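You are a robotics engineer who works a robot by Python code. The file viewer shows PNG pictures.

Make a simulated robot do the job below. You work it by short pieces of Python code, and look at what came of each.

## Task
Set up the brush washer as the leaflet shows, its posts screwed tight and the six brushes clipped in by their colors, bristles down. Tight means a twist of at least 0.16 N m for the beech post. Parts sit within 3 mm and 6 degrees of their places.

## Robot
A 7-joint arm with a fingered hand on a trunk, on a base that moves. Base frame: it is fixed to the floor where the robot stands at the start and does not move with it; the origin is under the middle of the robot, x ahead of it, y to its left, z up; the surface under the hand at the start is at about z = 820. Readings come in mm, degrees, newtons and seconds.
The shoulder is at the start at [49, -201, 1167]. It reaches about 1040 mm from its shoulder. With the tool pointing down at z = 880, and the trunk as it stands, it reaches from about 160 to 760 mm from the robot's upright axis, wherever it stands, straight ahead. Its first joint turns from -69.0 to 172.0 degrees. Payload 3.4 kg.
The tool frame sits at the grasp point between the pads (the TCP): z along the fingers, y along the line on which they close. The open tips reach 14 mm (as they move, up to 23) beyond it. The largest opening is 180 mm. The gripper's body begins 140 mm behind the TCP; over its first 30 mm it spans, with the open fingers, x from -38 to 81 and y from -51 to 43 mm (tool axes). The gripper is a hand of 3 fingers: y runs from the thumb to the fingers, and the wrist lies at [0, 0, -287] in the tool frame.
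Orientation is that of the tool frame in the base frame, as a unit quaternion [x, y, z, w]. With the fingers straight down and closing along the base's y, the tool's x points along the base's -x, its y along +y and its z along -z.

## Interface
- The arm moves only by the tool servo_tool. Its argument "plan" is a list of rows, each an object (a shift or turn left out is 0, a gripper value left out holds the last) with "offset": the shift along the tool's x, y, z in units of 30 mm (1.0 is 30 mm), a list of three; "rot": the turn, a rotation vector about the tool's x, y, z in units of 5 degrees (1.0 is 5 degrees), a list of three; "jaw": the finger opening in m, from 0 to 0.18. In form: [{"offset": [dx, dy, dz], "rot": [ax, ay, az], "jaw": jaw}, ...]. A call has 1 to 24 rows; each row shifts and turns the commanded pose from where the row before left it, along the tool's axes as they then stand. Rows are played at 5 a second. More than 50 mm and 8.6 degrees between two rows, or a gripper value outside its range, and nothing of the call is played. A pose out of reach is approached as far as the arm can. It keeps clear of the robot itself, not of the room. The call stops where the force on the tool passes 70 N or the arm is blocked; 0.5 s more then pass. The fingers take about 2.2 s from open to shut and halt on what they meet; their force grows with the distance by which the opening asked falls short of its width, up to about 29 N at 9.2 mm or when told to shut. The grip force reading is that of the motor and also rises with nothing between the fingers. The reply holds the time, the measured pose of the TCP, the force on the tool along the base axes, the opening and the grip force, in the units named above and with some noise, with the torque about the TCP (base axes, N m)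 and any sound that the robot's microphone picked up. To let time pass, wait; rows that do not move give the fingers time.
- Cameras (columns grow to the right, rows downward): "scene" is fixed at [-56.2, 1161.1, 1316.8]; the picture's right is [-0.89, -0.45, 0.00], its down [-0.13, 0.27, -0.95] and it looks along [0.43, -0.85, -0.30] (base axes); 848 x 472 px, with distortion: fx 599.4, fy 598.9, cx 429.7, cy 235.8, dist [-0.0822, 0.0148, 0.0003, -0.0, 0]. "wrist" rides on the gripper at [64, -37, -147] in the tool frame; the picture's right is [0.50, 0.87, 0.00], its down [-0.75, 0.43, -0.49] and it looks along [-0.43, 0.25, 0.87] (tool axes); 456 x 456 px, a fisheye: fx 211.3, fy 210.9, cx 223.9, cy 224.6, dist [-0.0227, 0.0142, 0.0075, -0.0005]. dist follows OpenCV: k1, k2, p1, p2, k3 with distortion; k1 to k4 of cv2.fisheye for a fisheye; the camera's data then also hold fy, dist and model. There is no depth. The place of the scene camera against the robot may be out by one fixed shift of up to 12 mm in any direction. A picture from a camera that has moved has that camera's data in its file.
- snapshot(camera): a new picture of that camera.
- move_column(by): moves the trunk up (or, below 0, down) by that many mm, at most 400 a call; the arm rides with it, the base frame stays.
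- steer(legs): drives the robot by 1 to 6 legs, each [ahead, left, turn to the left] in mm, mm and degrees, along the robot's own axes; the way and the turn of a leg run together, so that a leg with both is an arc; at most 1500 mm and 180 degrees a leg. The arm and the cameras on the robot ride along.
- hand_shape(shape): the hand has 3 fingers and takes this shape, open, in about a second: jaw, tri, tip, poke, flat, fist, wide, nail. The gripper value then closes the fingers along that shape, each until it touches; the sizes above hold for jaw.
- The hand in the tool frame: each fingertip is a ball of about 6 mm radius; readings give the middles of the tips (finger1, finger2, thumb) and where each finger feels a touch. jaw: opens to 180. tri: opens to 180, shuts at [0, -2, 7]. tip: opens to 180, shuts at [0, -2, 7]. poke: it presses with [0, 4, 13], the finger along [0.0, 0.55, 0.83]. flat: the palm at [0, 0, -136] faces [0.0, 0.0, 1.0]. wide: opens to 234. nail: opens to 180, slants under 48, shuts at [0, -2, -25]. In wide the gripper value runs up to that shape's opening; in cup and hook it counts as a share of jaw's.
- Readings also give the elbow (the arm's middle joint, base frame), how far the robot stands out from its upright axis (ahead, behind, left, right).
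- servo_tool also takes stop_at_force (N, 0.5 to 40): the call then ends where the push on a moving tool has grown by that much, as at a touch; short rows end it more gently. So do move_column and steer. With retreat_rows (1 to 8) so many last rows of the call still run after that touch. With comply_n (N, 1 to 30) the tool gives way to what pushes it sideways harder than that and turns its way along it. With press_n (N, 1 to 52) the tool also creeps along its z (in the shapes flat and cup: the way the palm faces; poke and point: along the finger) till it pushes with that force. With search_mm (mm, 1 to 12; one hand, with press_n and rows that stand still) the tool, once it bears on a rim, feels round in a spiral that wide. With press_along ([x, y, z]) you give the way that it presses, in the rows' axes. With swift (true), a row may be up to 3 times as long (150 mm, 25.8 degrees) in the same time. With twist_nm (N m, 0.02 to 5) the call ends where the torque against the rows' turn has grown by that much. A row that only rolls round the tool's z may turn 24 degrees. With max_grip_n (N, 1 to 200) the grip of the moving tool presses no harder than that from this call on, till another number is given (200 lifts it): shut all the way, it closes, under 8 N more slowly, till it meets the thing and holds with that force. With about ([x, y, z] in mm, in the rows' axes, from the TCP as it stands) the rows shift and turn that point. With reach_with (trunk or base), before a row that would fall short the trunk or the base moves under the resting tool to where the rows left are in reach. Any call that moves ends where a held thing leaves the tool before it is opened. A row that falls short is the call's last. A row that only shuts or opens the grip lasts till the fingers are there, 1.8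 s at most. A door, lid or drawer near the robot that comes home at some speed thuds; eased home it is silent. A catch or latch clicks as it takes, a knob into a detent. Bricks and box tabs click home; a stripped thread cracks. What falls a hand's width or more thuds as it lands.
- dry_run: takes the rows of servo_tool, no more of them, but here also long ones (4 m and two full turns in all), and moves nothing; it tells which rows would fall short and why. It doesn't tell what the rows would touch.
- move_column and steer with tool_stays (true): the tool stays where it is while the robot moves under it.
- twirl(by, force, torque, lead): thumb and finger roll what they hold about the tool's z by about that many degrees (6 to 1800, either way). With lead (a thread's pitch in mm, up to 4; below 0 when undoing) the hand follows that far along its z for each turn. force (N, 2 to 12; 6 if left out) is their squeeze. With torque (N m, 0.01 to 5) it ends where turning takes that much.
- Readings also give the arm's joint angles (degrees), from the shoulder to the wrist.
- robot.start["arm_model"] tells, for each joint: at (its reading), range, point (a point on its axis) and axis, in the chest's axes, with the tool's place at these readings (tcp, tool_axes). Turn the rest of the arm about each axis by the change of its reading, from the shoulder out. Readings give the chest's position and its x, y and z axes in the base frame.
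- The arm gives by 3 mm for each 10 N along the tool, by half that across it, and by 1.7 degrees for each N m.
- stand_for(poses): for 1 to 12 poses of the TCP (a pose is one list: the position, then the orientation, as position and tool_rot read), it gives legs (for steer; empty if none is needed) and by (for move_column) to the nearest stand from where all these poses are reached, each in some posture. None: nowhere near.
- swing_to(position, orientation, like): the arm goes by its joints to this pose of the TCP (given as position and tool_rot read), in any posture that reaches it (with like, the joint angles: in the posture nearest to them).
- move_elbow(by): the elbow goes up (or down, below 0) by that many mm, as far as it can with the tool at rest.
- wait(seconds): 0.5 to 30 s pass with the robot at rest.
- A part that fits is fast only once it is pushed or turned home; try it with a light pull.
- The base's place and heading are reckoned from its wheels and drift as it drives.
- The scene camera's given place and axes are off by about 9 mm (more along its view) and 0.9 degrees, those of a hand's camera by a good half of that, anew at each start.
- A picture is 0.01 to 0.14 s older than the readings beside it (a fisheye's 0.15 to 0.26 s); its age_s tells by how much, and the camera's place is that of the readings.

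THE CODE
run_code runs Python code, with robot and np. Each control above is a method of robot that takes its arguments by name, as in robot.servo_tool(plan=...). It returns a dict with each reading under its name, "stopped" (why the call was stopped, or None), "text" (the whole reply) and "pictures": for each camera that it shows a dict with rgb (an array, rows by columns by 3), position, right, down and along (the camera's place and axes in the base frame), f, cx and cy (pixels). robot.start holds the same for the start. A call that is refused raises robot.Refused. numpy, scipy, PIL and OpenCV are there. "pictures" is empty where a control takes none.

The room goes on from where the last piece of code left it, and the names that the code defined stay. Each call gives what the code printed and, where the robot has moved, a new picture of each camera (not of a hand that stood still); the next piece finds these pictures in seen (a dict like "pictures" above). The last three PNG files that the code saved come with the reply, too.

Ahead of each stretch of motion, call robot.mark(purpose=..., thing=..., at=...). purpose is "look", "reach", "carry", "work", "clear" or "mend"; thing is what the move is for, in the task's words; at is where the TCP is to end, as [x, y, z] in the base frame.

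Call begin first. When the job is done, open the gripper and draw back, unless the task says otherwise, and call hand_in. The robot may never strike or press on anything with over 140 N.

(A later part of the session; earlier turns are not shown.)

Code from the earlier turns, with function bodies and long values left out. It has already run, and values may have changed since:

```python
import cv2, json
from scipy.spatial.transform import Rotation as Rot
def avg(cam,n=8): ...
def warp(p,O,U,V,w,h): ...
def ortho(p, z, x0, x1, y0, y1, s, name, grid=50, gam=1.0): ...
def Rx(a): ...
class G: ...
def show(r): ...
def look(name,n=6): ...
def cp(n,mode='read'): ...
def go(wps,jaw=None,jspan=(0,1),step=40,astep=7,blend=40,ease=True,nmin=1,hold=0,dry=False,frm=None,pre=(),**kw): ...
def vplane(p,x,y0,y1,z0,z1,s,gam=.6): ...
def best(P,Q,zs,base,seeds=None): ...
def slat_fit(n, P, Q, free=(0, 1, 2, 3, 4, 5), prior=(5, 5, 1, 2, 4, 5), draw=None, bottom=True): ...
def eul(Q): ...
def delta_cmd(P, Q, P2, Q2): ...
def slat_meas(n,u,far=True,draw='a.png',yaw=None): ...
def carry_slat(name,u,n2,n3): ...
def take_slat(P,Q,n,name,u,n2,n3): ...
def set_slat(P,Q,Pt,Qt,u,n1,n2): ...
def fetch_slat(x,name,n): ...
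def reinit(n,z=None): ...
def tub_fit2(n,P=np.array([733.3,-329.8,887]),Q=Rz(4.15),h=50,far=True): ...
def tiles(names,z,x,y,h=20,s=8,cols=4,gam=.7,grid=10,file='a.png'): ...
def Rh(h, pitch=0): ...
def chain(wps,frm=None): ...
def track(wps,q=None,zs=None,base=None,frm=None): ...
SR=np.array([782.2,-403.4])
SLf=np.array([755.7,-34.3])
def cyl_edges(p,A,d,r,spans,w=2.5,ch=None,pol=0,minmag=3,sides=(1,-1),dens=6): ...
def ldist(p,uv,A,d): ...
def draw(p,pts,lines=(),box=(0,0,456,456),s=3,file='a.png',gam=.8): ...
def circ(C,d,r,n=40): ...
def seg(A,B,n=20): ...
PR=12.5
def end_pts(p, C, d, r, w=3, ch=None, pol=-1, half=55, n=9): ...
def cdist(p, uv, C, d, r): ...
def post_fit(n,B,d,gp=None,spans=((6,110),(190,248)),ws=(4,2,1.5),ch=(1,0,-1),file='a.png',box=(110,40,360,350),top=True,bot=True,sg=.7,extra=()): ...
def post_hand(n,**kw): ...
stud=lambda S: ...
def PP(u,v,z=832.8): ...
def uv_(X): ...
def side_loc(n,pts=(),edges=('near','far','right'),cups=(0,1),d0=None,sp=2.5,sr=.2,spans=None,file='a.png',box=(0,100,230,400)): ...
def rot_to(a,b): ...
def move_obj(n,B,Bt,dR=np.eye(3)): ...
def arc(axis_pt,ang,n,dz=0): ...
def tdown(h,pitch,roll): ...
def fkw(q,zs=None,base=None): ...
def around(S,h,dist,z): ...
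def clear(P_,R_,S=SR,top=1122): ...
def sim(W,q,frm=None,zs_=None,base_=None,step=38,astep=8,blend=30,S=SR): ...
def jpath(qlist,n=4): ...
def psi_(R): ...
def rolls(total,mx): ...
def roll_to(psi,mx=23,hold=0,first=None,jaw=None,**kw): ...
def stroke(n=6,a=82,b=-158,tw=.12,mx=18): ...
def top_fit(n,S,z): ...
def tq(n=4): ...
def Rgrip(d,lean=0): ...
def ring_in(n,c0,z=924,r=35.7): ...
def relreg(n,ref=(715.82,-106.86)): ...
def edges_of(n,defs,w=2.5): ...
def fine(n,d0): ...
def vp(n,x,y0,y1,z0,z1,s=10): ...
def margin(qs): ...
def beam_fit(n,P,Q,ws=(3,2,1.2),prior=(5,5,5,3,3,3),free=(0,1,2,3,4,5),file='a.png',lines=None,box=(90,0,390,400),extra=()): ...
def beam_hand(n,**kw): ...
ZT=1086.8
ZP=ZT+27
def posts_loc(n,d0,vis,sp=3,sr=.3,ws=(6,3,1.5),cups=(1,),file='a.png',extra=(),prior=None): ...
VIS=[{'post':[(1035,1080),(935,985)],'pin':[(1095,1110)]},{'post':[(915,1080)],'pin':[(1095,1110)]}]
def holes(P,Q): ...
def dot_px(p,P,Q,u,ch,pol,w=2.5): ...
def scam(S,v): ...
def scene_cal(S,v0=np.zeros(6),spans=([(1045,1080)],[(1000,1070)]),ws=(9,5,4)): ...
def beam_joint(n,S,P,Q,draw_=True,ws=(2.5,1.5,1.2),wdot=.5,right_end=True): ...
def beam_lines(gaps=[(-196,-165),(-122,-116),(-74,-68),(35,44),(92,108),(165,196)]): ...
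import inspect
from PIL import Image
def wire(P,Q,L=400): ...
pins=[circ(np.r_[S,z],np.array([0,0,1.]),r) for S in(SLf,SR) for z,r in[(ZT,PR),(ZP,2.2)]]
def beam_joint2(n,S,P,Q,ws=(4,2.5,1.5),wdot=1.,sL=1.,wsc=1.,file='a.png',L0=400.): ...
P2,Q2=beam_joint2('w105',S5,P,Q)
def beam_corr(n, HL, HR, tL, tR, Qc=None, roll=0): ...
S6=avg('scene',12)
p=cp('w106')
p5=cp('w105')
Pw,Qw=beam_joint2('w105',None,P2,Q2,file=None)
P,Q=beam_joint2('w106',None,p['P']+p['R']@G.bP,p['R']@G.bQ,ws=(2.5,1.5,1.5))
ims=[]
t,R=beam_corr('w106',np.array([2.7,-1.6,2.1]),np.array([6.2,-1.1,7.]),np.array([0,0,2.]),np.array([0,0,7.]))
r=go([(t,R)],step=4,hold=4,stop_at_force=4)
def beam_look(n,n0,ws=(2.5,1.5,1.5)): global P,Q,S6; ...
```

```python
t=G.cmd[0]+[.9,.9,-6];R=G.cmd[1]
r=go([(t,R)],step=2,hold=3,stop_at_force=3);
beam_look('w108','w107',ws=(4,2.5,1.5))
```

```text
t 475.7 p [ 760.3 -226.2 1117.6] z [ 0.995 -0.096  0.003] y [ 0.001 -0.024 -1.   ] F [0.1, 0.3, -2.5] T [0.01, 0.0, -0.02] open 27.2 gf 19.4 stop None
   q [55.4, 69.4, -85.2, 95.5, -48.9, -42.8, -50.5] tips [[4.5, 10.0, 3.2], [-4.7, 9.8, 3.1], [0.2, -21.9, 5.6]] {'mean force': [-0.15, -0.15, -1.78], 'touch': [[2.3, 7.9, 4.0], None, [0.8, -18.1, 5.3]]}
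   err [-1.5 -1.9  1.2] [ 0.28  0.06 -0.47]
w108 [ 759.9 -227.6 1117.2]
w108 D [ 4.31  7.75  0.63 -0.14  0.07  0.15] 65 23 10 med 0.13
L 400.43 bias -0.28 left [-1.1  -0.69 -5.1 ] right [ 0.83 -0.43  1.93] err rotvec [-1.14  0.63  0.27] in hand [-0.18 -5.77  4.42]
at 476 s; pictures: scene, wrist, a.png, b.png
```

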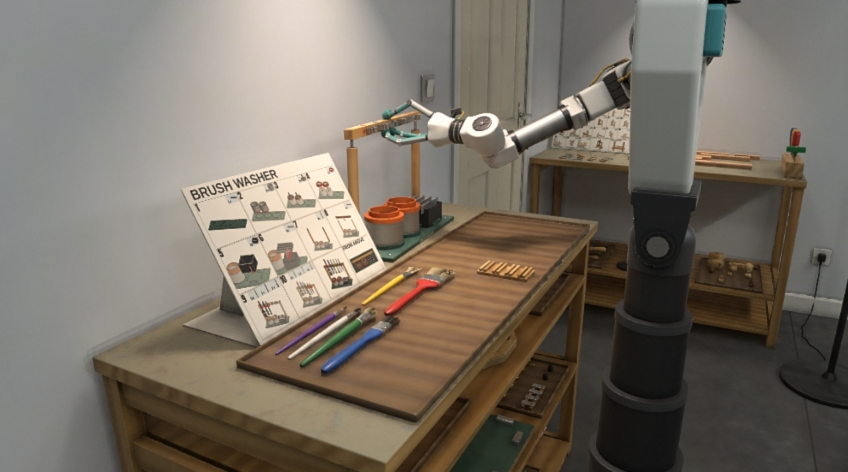

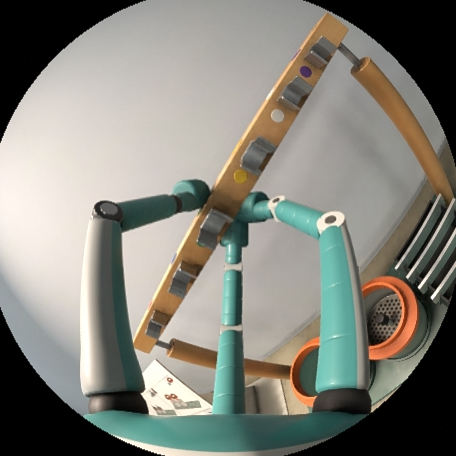

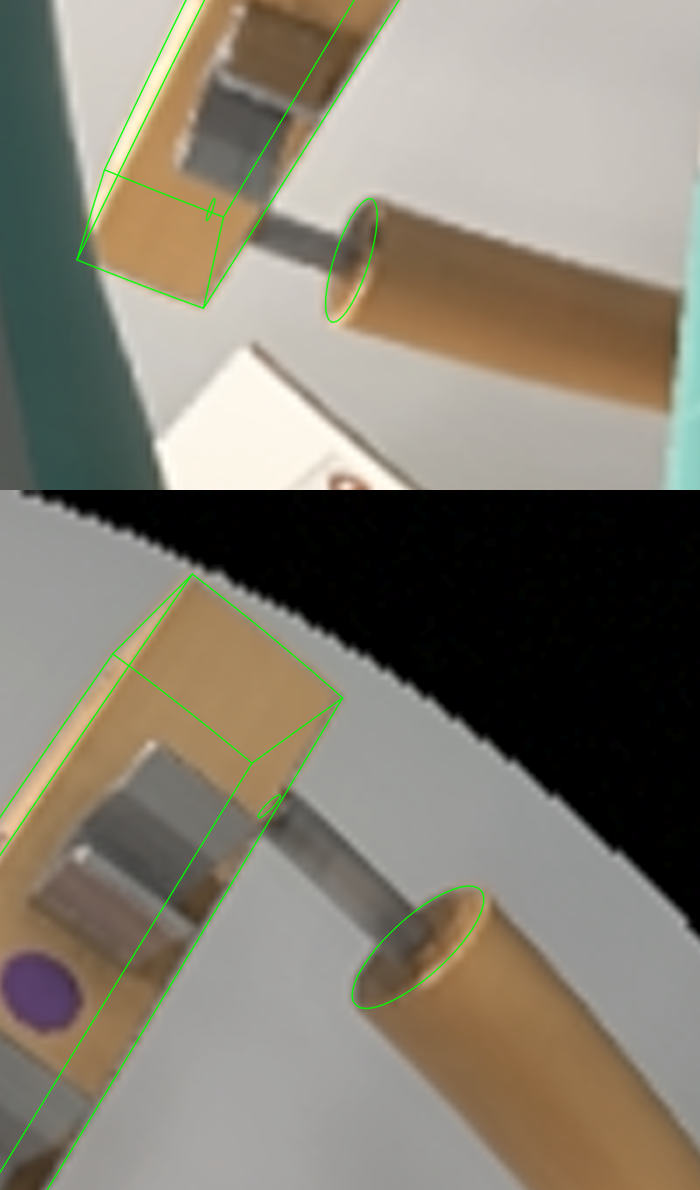

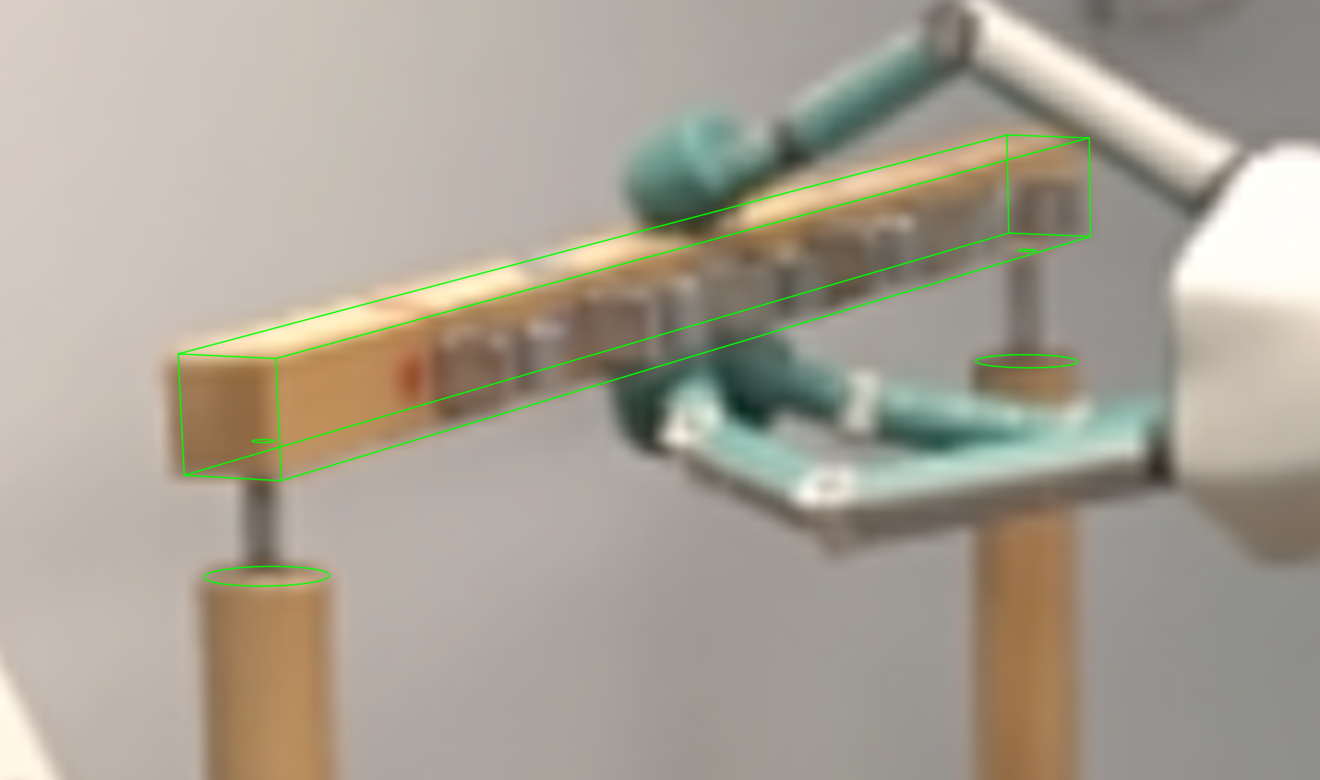

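```python
t,R=beam_corr('w108',np.array([0,0,-5.1]),np.array([0,0,1.9]),np.array([0,0,-9.]),np.array([0,0,-7.5]))
r=go([(t,R)],step=2,hold=3,stop_at_force=3);
beam_look('w109','w108',ws=(4,2.5,1.5))
```

```text
turn [0.85 0.06 0.  ]
t 477.5 p [ 759.4 -225.  1110.9] z [ 0.995 -0.095  0.002] y [ 0.    -0.015 -1.   ] F [0.2, -0.8, -1.7] T [-0.01, 0.05, -0.01] open 27.2 gf 19.6 stop None
   q [54.7, 68.9, -85.1, 94.7, -49.9, -42.8, -48.9] tips [[4.5, 10.0, 3.2], [-4.7, 9.8, 3.1], [0.2, -21.9, 5.6]] {'mean force': [-1.32, 0.03, -1.39], 'touch': [None, None, [-0.2, -18.5, 6.3]]}
   err [-2.5 -0.6  1.1] [-0.05  0.03 -0.41]
w109 [ 761.2 -227.1 1110.6]
w109 D [ 4.38  6.75  0.88 -0.14  0.05  0.13] 61 23 9 med 0.13
L 400.53 bias -0.25 left [-0.37 -0.74 -9.72] right [ 0.78 -0.59 -6.13] err rotvec [-0.6   0.53  0.15] in hand [-0.18 -5.83  4.47]
at 478 s; pictures: scene, wrist, a.png, b.png
```

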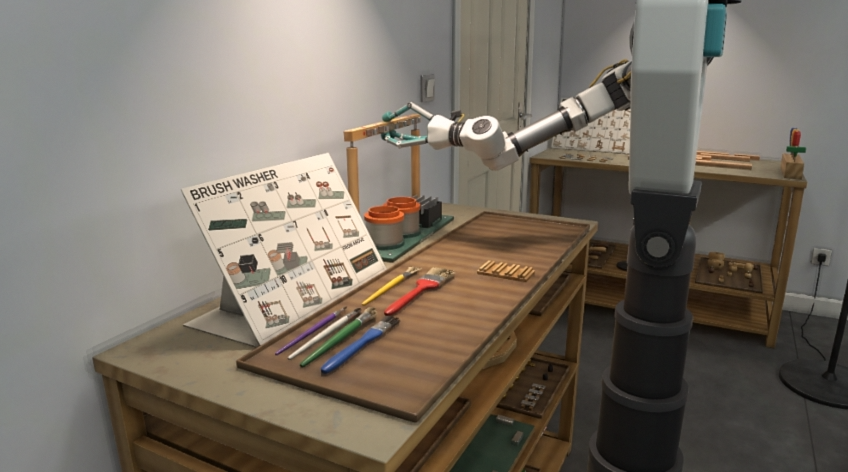

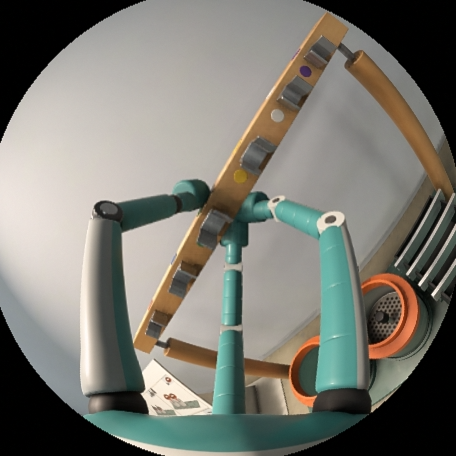

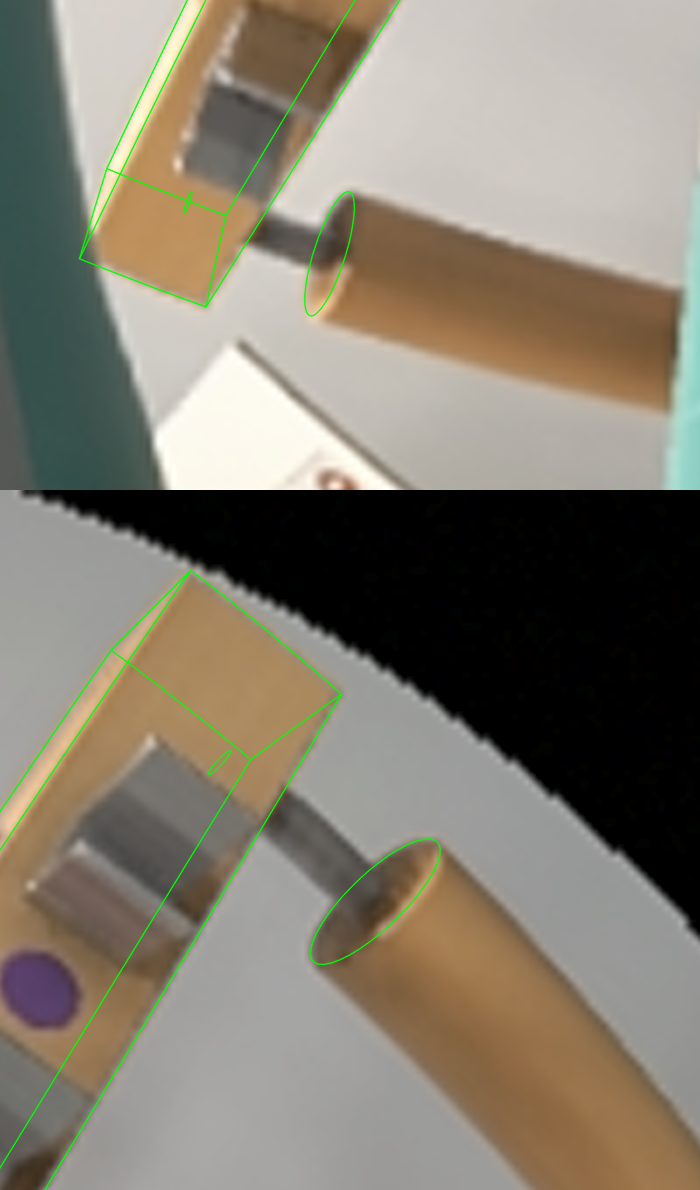

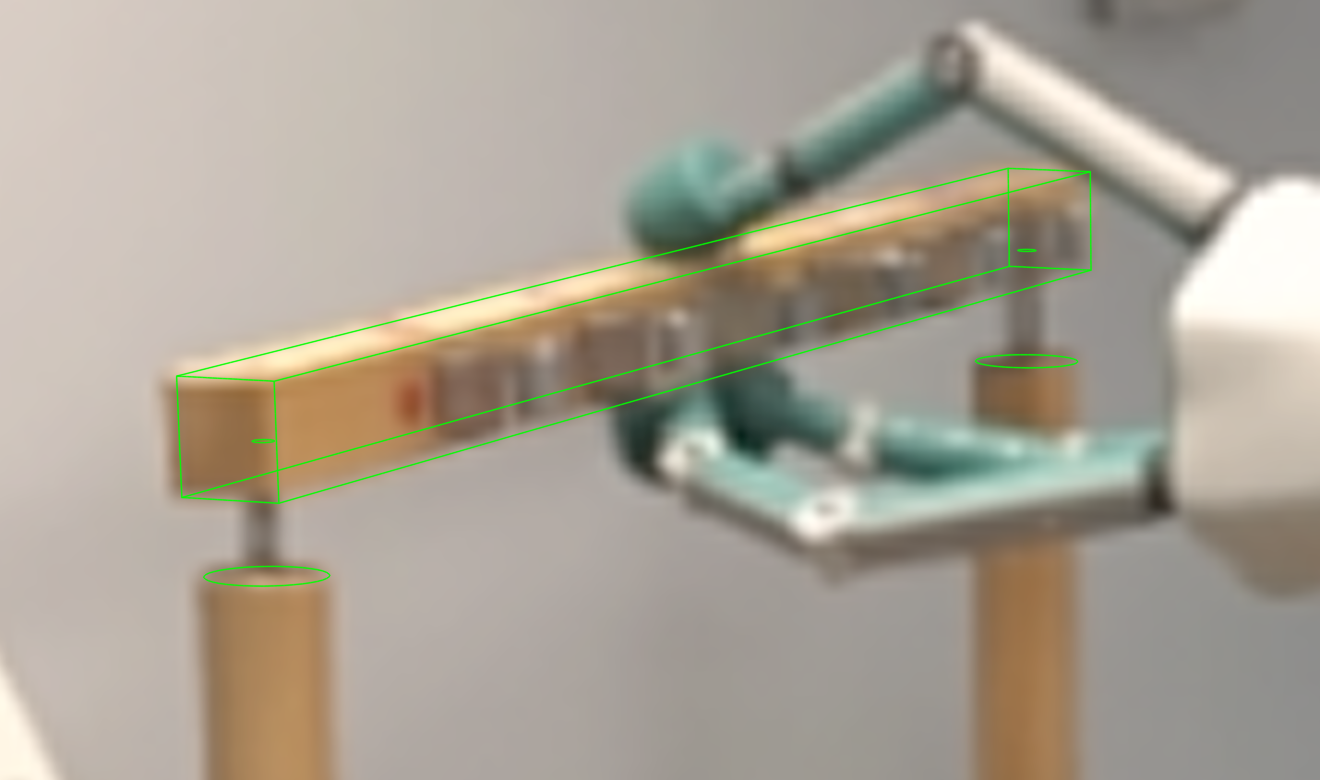

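```python
t,R=beam_corr('w109',np.array([0.5,0,-9.7]),np.array([0.5,0,-6.1]),np.array([0,0,-30.]),np.array([0,0,-30]),roll=-.3)
r=go([(t,R)],step=3,ease=False,hold=0,stop_at_force=6);
beam_look('w110','w109',ws=(4,2.5,1.5))
```

```text
turn [ 0.58 -0.26  0.  ]
t 479.5 p [ 759.2 -225.6 1093.3] z [ 0.995 -0.095  0.013] y [ 0.013 -0.008 -1.   ] F [0.9, 0.6, 2.2] T [0.02, -0.09, 0.01] open 27.2 gf 20.4 stop None
   q [52.8, 67.6, -84.9, 92.2, -53.6, -43.8, -45.2] tips [[3.3, 9.2, 3.1], [-3.9, 8.3, 3.3], [0.2, -21.9, 5.6]] {'touch': [None, None, [0.6, -18.3, 6.5]]}
   err [-2.1 -1.2  5.6] [-0.2  -0.41 -0.41]
w110 [ 759.6 -226.5 1092. ]
w110 D [ 4.69  6.82 -0.2  -0.16  0.1   0.12] 51 23 0 med 0.1
L 400.72 bias -0.34 left [ -0.74  -0.55 -27.07] right [ -0.1   -0.45 -26.93] err rotvec [-0.   -0.26  0.08] in hand [-0.22 -5.9   4.31]
at 479 s; pictures: scene, wrist, a.png, b.png
```

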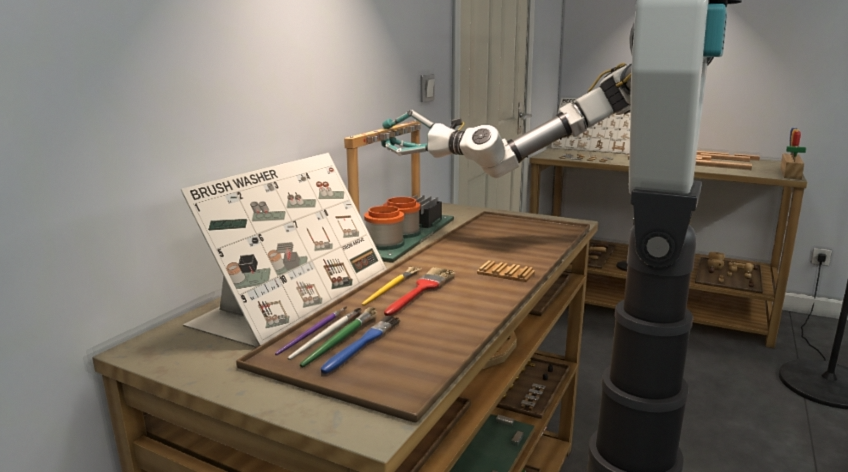

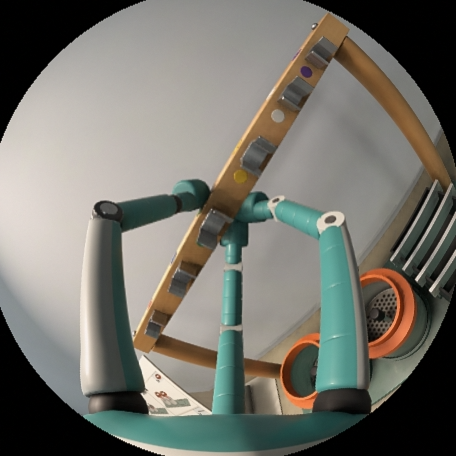

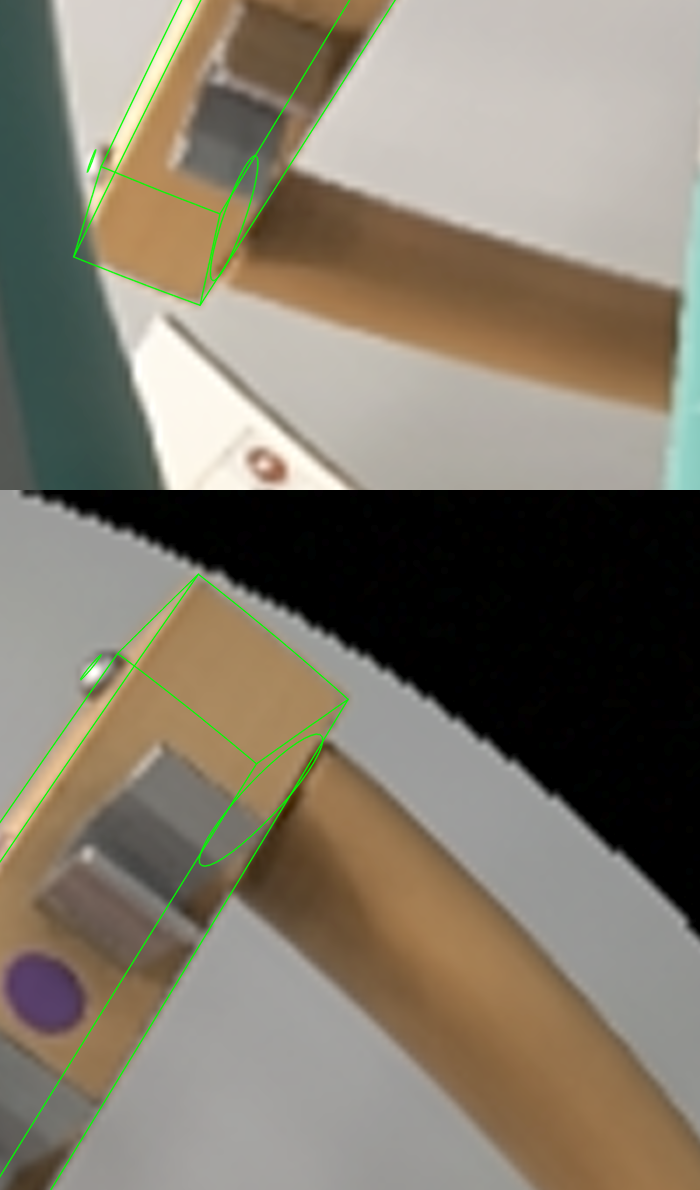

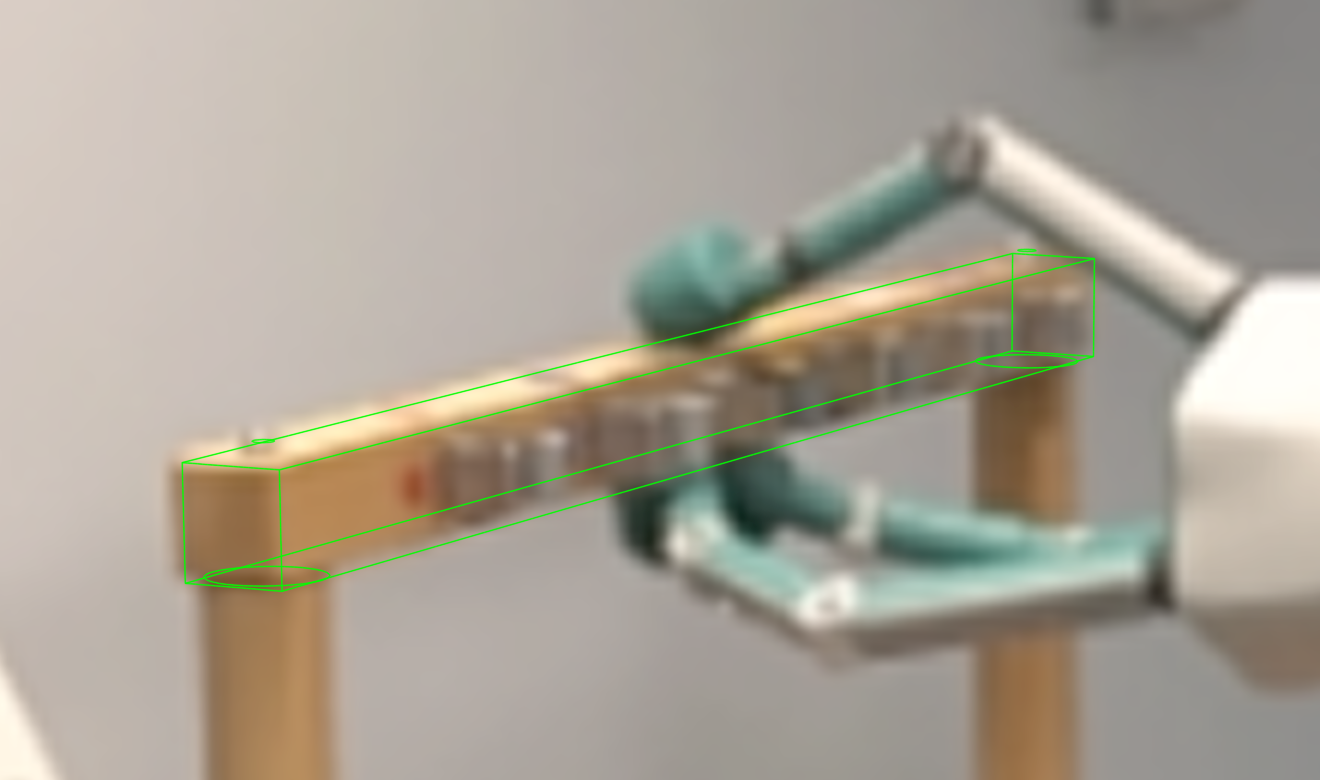

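```python
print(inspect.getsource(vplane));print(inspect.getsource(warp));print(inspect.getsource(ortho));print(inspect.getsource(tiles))
print([k for k in G.pics if not k.startswith('w')])
names=['w66','w67','w68','w69','w70','w82','w83','w84','w85','w86','w87','w88']
ims=[]
for n in names:
    if n in G.pics:
        im=G.pics[n]['rgb'].astype(np.uint8).copy();cv2.putText(im,n,(5,25),0,.8,(255,255,0),2);ims.append(im);print(n,cp(n)['position'].round(0))
while len(ims)%4: ims.append(np.zeros_like(ims[0]))
Image.fromarray(np.vstack([np.hstack(ims[i:i+4]) for i in range(0,len(ims),4)])).save('a.png')
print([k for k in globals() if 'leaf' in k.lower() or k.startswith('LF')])
```

```text
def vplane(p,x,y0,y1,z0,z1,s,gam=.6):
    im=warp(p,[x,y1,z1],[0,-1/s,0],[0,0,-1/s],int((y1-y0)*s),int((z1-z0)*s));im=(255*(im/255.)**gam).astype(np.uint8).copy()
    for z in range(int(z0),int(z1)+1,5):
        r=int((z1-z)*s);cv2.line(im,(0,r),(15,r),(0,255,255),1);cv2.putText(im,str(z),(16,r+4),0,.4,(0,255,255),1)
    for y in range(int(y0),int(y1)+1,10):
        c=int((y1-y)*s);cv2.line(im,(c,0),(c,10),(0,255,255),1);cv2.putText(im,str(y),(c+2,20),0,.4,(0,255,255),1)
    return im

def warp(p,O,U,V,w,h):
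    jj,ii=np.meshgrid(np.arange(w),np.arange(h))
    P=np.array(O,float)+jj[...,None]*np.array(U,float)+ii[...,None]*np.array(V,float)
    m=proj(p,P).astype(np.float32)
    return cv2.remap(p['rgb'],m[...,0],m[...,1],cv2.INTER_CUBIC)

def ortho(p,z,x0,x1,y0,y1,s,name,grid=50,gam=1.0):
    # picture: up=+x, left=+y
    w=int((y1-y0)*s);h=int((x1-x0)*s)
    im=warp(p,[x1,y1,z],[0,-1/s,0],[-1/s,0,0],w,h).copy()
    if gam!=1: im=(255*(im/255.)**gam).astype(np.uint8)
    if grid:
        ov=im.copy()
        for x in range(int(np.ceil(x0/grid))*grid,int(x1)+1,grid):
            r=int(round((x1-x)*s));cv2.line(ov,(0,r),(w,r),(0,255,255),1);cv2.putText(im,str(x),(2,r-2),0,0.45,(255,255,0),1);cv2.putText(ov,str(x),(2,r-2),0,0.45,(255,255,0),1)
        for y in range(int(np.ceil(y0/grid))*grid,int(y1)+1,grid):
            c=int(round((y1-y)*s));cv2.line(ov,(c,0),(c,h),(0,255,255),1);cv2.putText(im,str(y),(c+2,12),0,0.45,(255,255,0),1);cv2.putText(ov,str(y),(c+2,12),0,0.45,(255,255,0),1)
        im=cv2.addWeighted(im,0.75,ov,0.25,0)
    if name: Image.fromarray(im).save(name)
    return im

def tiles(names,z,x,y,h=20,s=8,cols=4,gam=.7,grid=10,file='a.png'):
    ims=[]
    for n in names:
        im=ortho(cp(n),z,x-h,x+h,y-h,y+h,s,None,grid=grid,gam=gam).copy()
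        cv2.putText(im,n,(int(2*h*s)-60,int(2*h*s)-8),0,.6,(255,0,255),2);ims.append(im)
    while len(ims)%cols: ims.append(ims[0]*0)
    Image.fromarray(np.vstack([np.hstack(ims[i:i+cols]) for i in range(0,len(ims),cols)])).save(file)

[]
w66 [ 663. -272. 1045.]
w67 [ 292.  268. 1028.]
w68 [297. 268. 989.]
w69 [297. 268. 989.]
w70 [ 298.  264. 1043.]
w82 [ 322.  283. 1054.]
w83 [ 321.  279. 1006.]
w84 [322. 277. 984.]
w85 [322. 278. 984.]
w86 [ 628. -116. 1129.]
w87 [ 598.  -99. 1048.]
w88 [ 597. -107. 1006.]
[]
at 479 s; pictures: a.png
```

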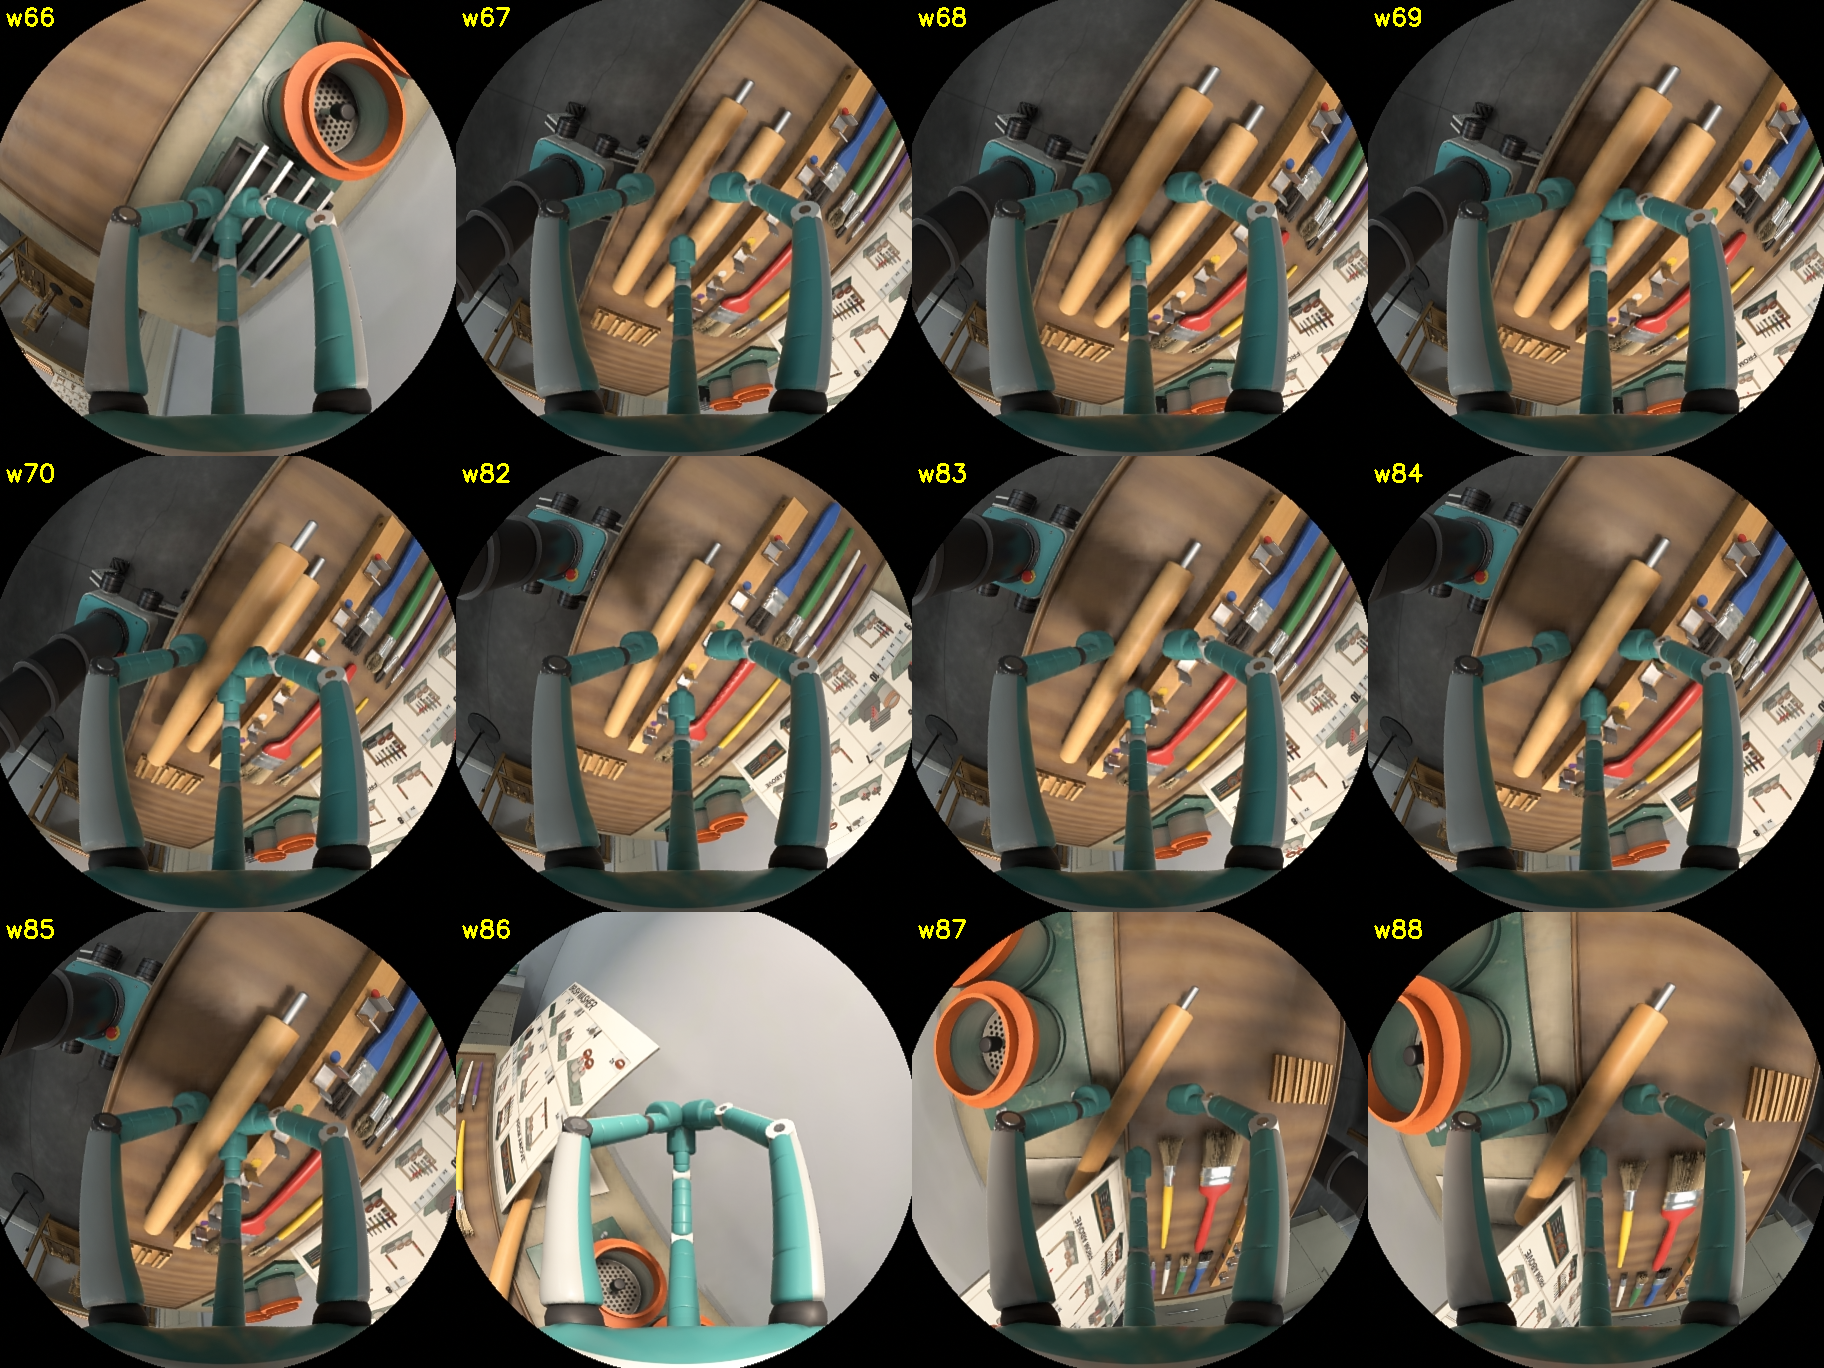

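```python
def leaf(p,y0=40,y1=480,v0=0,v1=110,s=4):
    V=np.array([155,0,257.]);V/=np.linalg.norm(V)
    return warp(p,np.array([615,y1,823.])+V*v1,[0,-1/s,0],-V/s,int((y1-y0)*s),int((v1-v0)*s))
ims=[leaf(cp(n)) for n in ['w101','w104','w70','w82']]
Image.fromarray(np.vstack(ims).astype(np.uint8)).save('a.png')
```

```text
at 479 s; pictures: a.png
```

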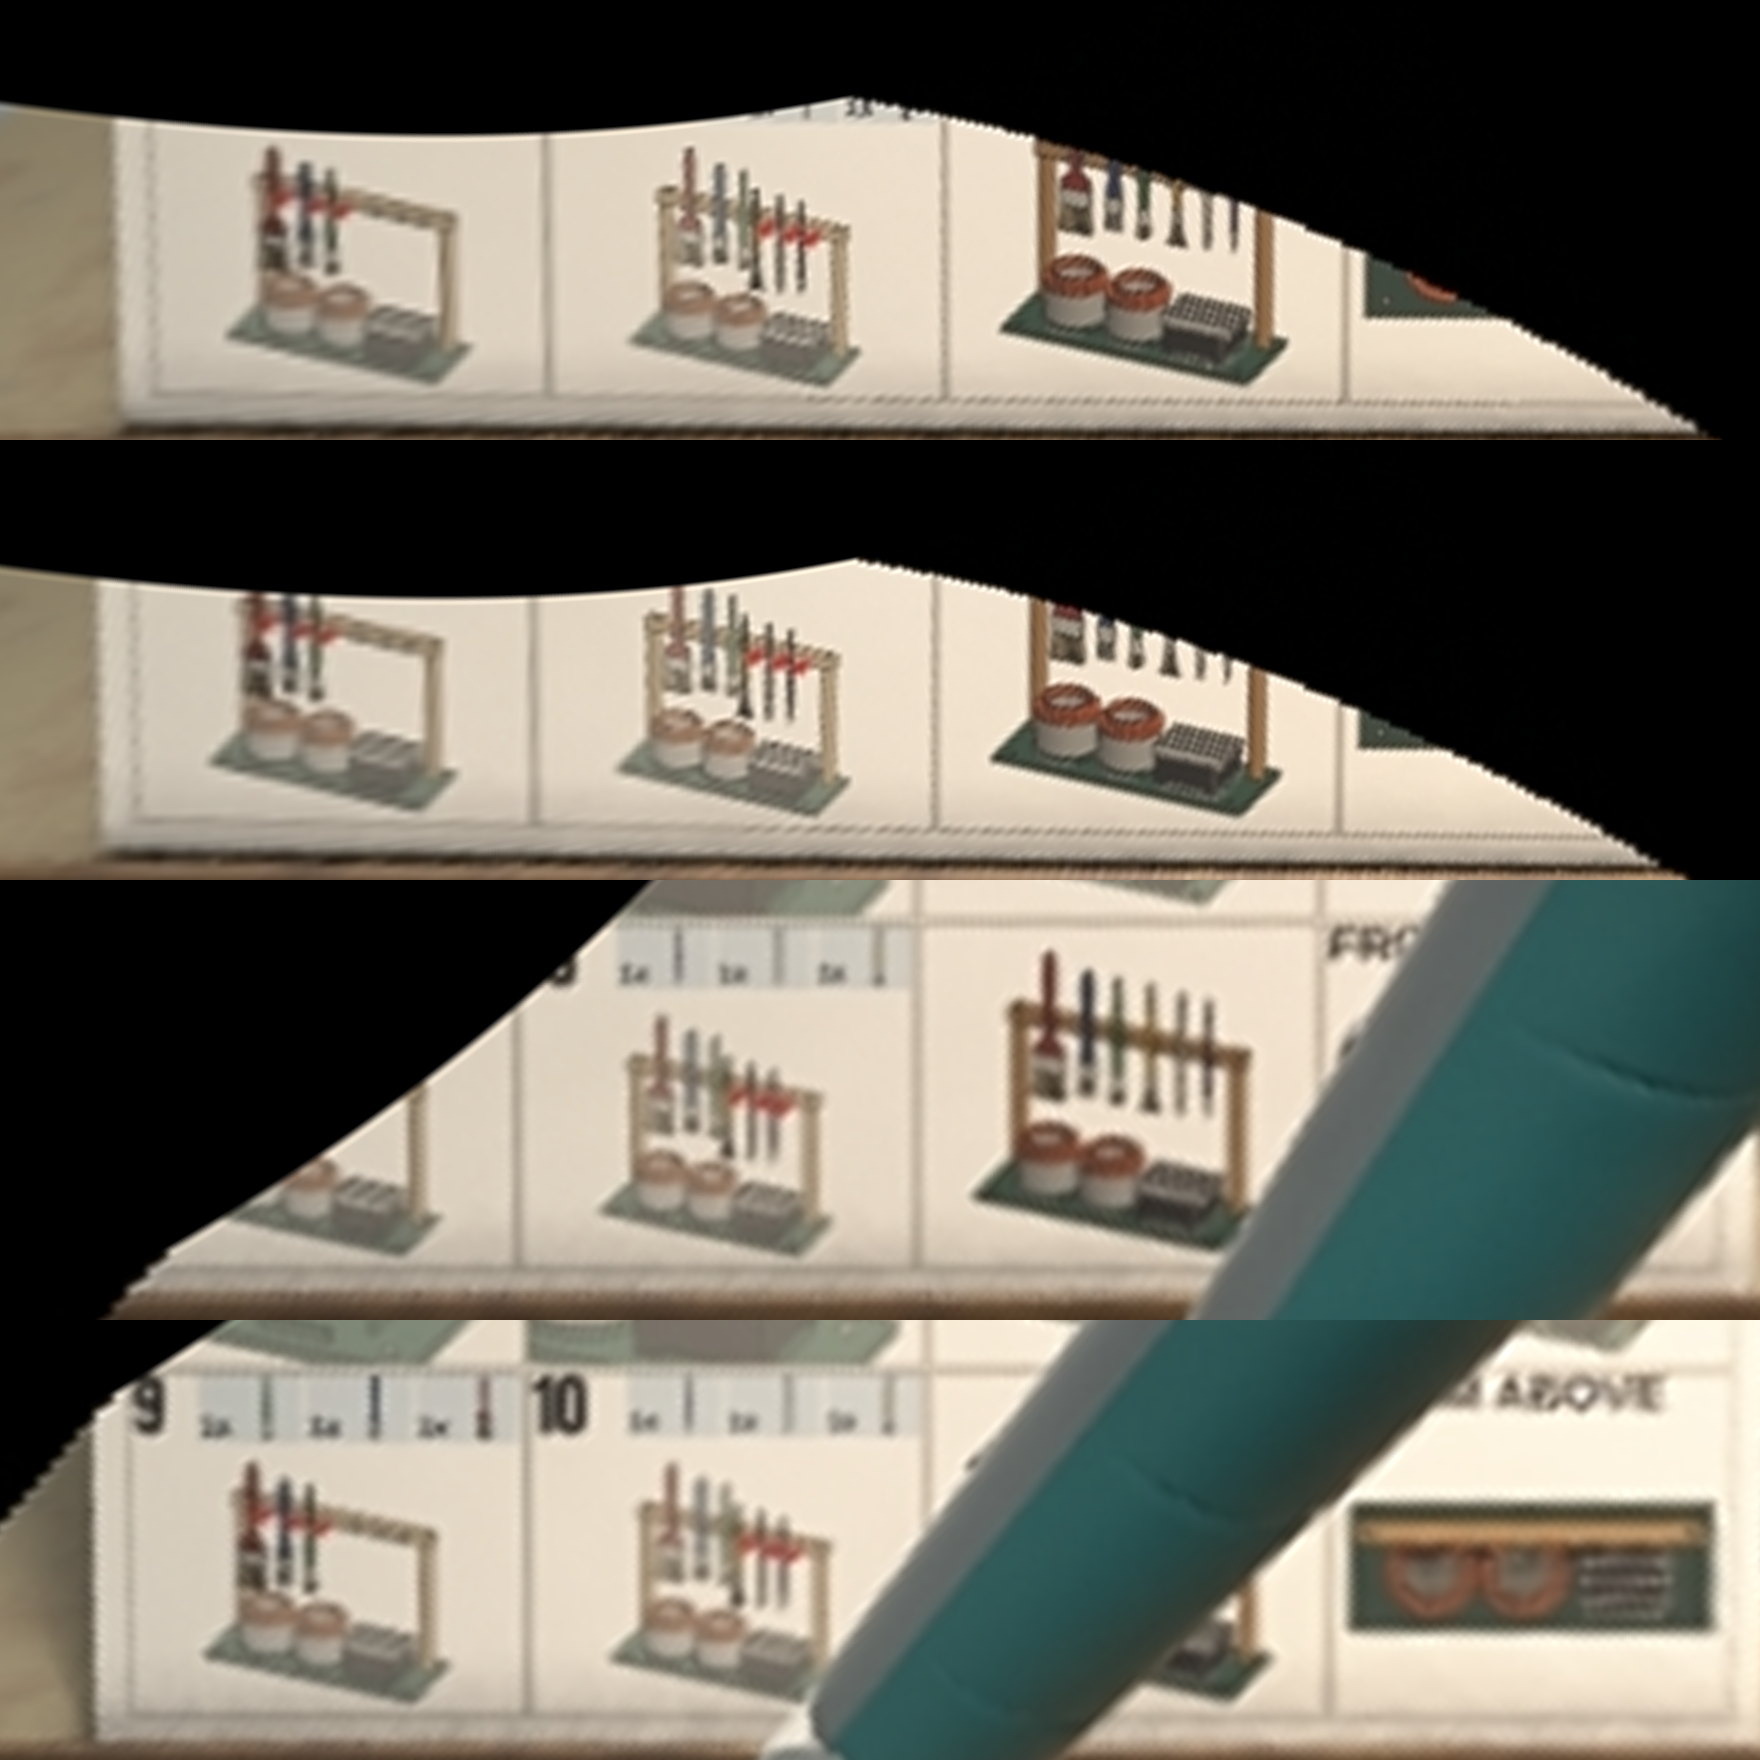

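```python
def zoom(n,box,s=10,gam=.7):
    im=G.pics[n]['rgb'][box[1]:box[3],box[0]:box[2]].astype(np.float32);im=cv2.resize(im,None,fx=s,fy=s,interpolation=cv2.INTER_LANCZOS4)
    return (255*(np.clip(im,0,255)/255.)**gam).astype(np.uint8)
a=np.hstack([zoom('w110',(230,125,290,185)),zoom('w110',(270,65,330,125)),zoom('w110',(185,200,245,260))])
b=np.hstack([zoom('w85',(340,70,400,130)),zoom('w85',(300,130,360,190)),zoom('w103',(225,125,285,185))])
c=np.hstack([zoom('w110',(155,250,215,310)),zoom('w110',(125,295,185,355)),zoom('w110',(295,25,355,85))])
Image.fromarray(np.vstack([a,b,c])).save('a.png')
```

```text
at 479 s; pictures: a.png
```

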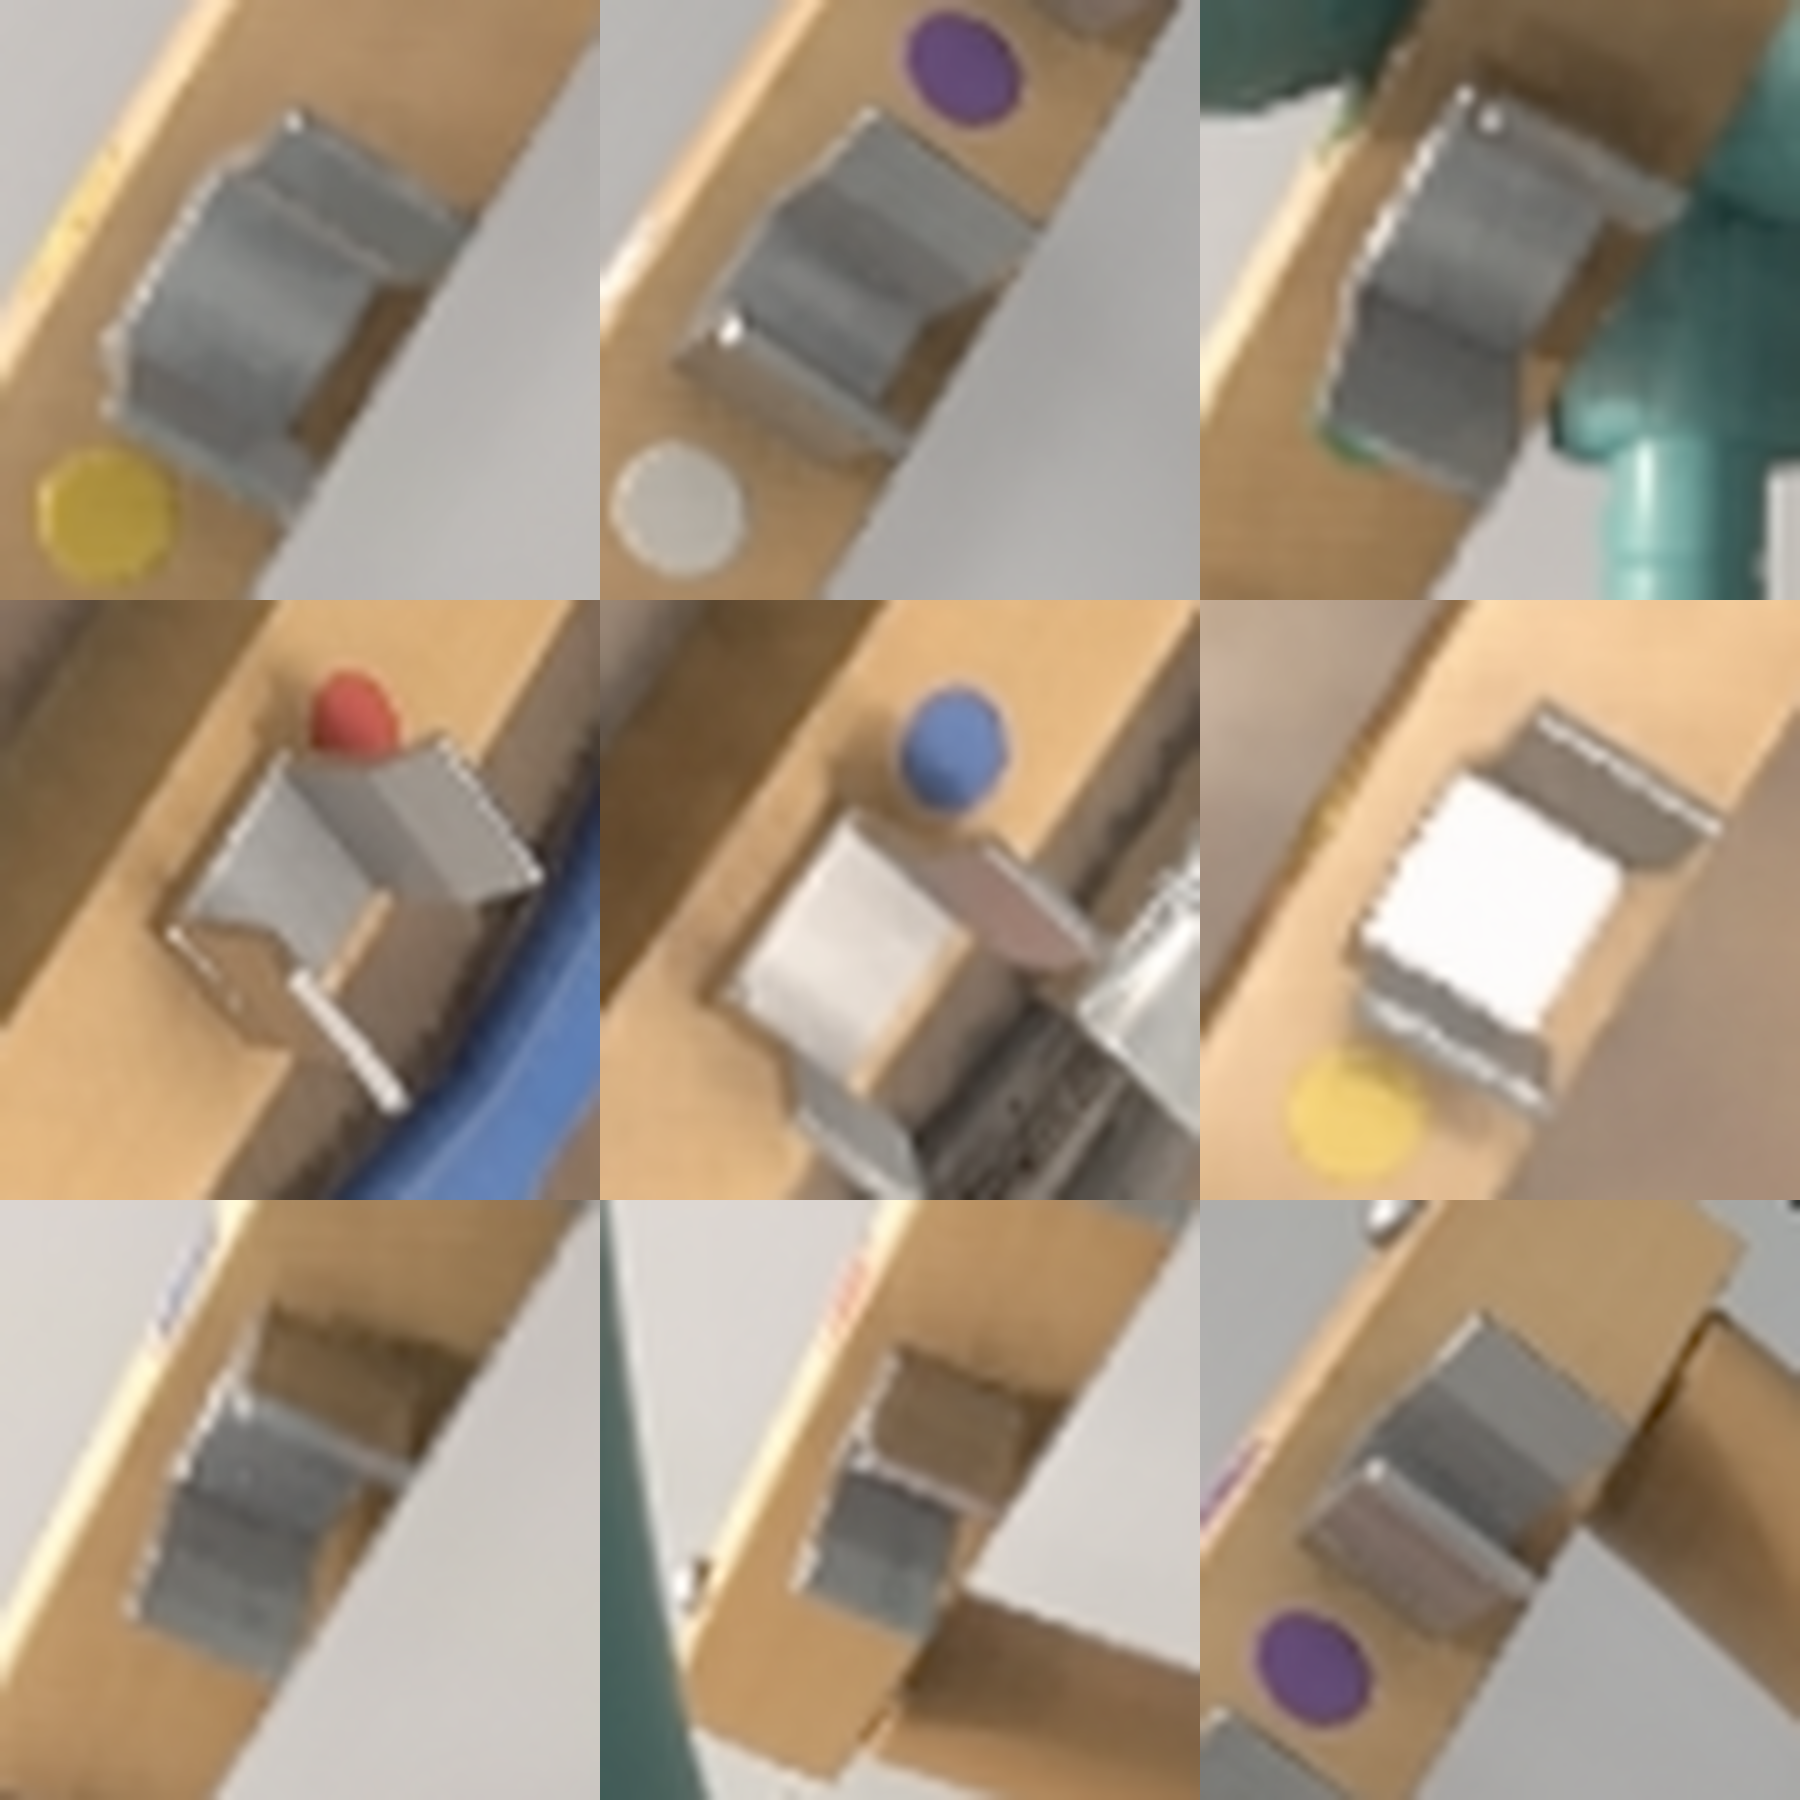

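```python
ims=[ortho(cp(n),832,440,610,-10,500,3.5,None,grid=20,gam=.85) for n in ['w101','w103','w82']]
Image.fromarray(np.vstack(ims).astype(np.uint8)).save('a.png')
```

```text
at 479 s; pictures: a.png
```

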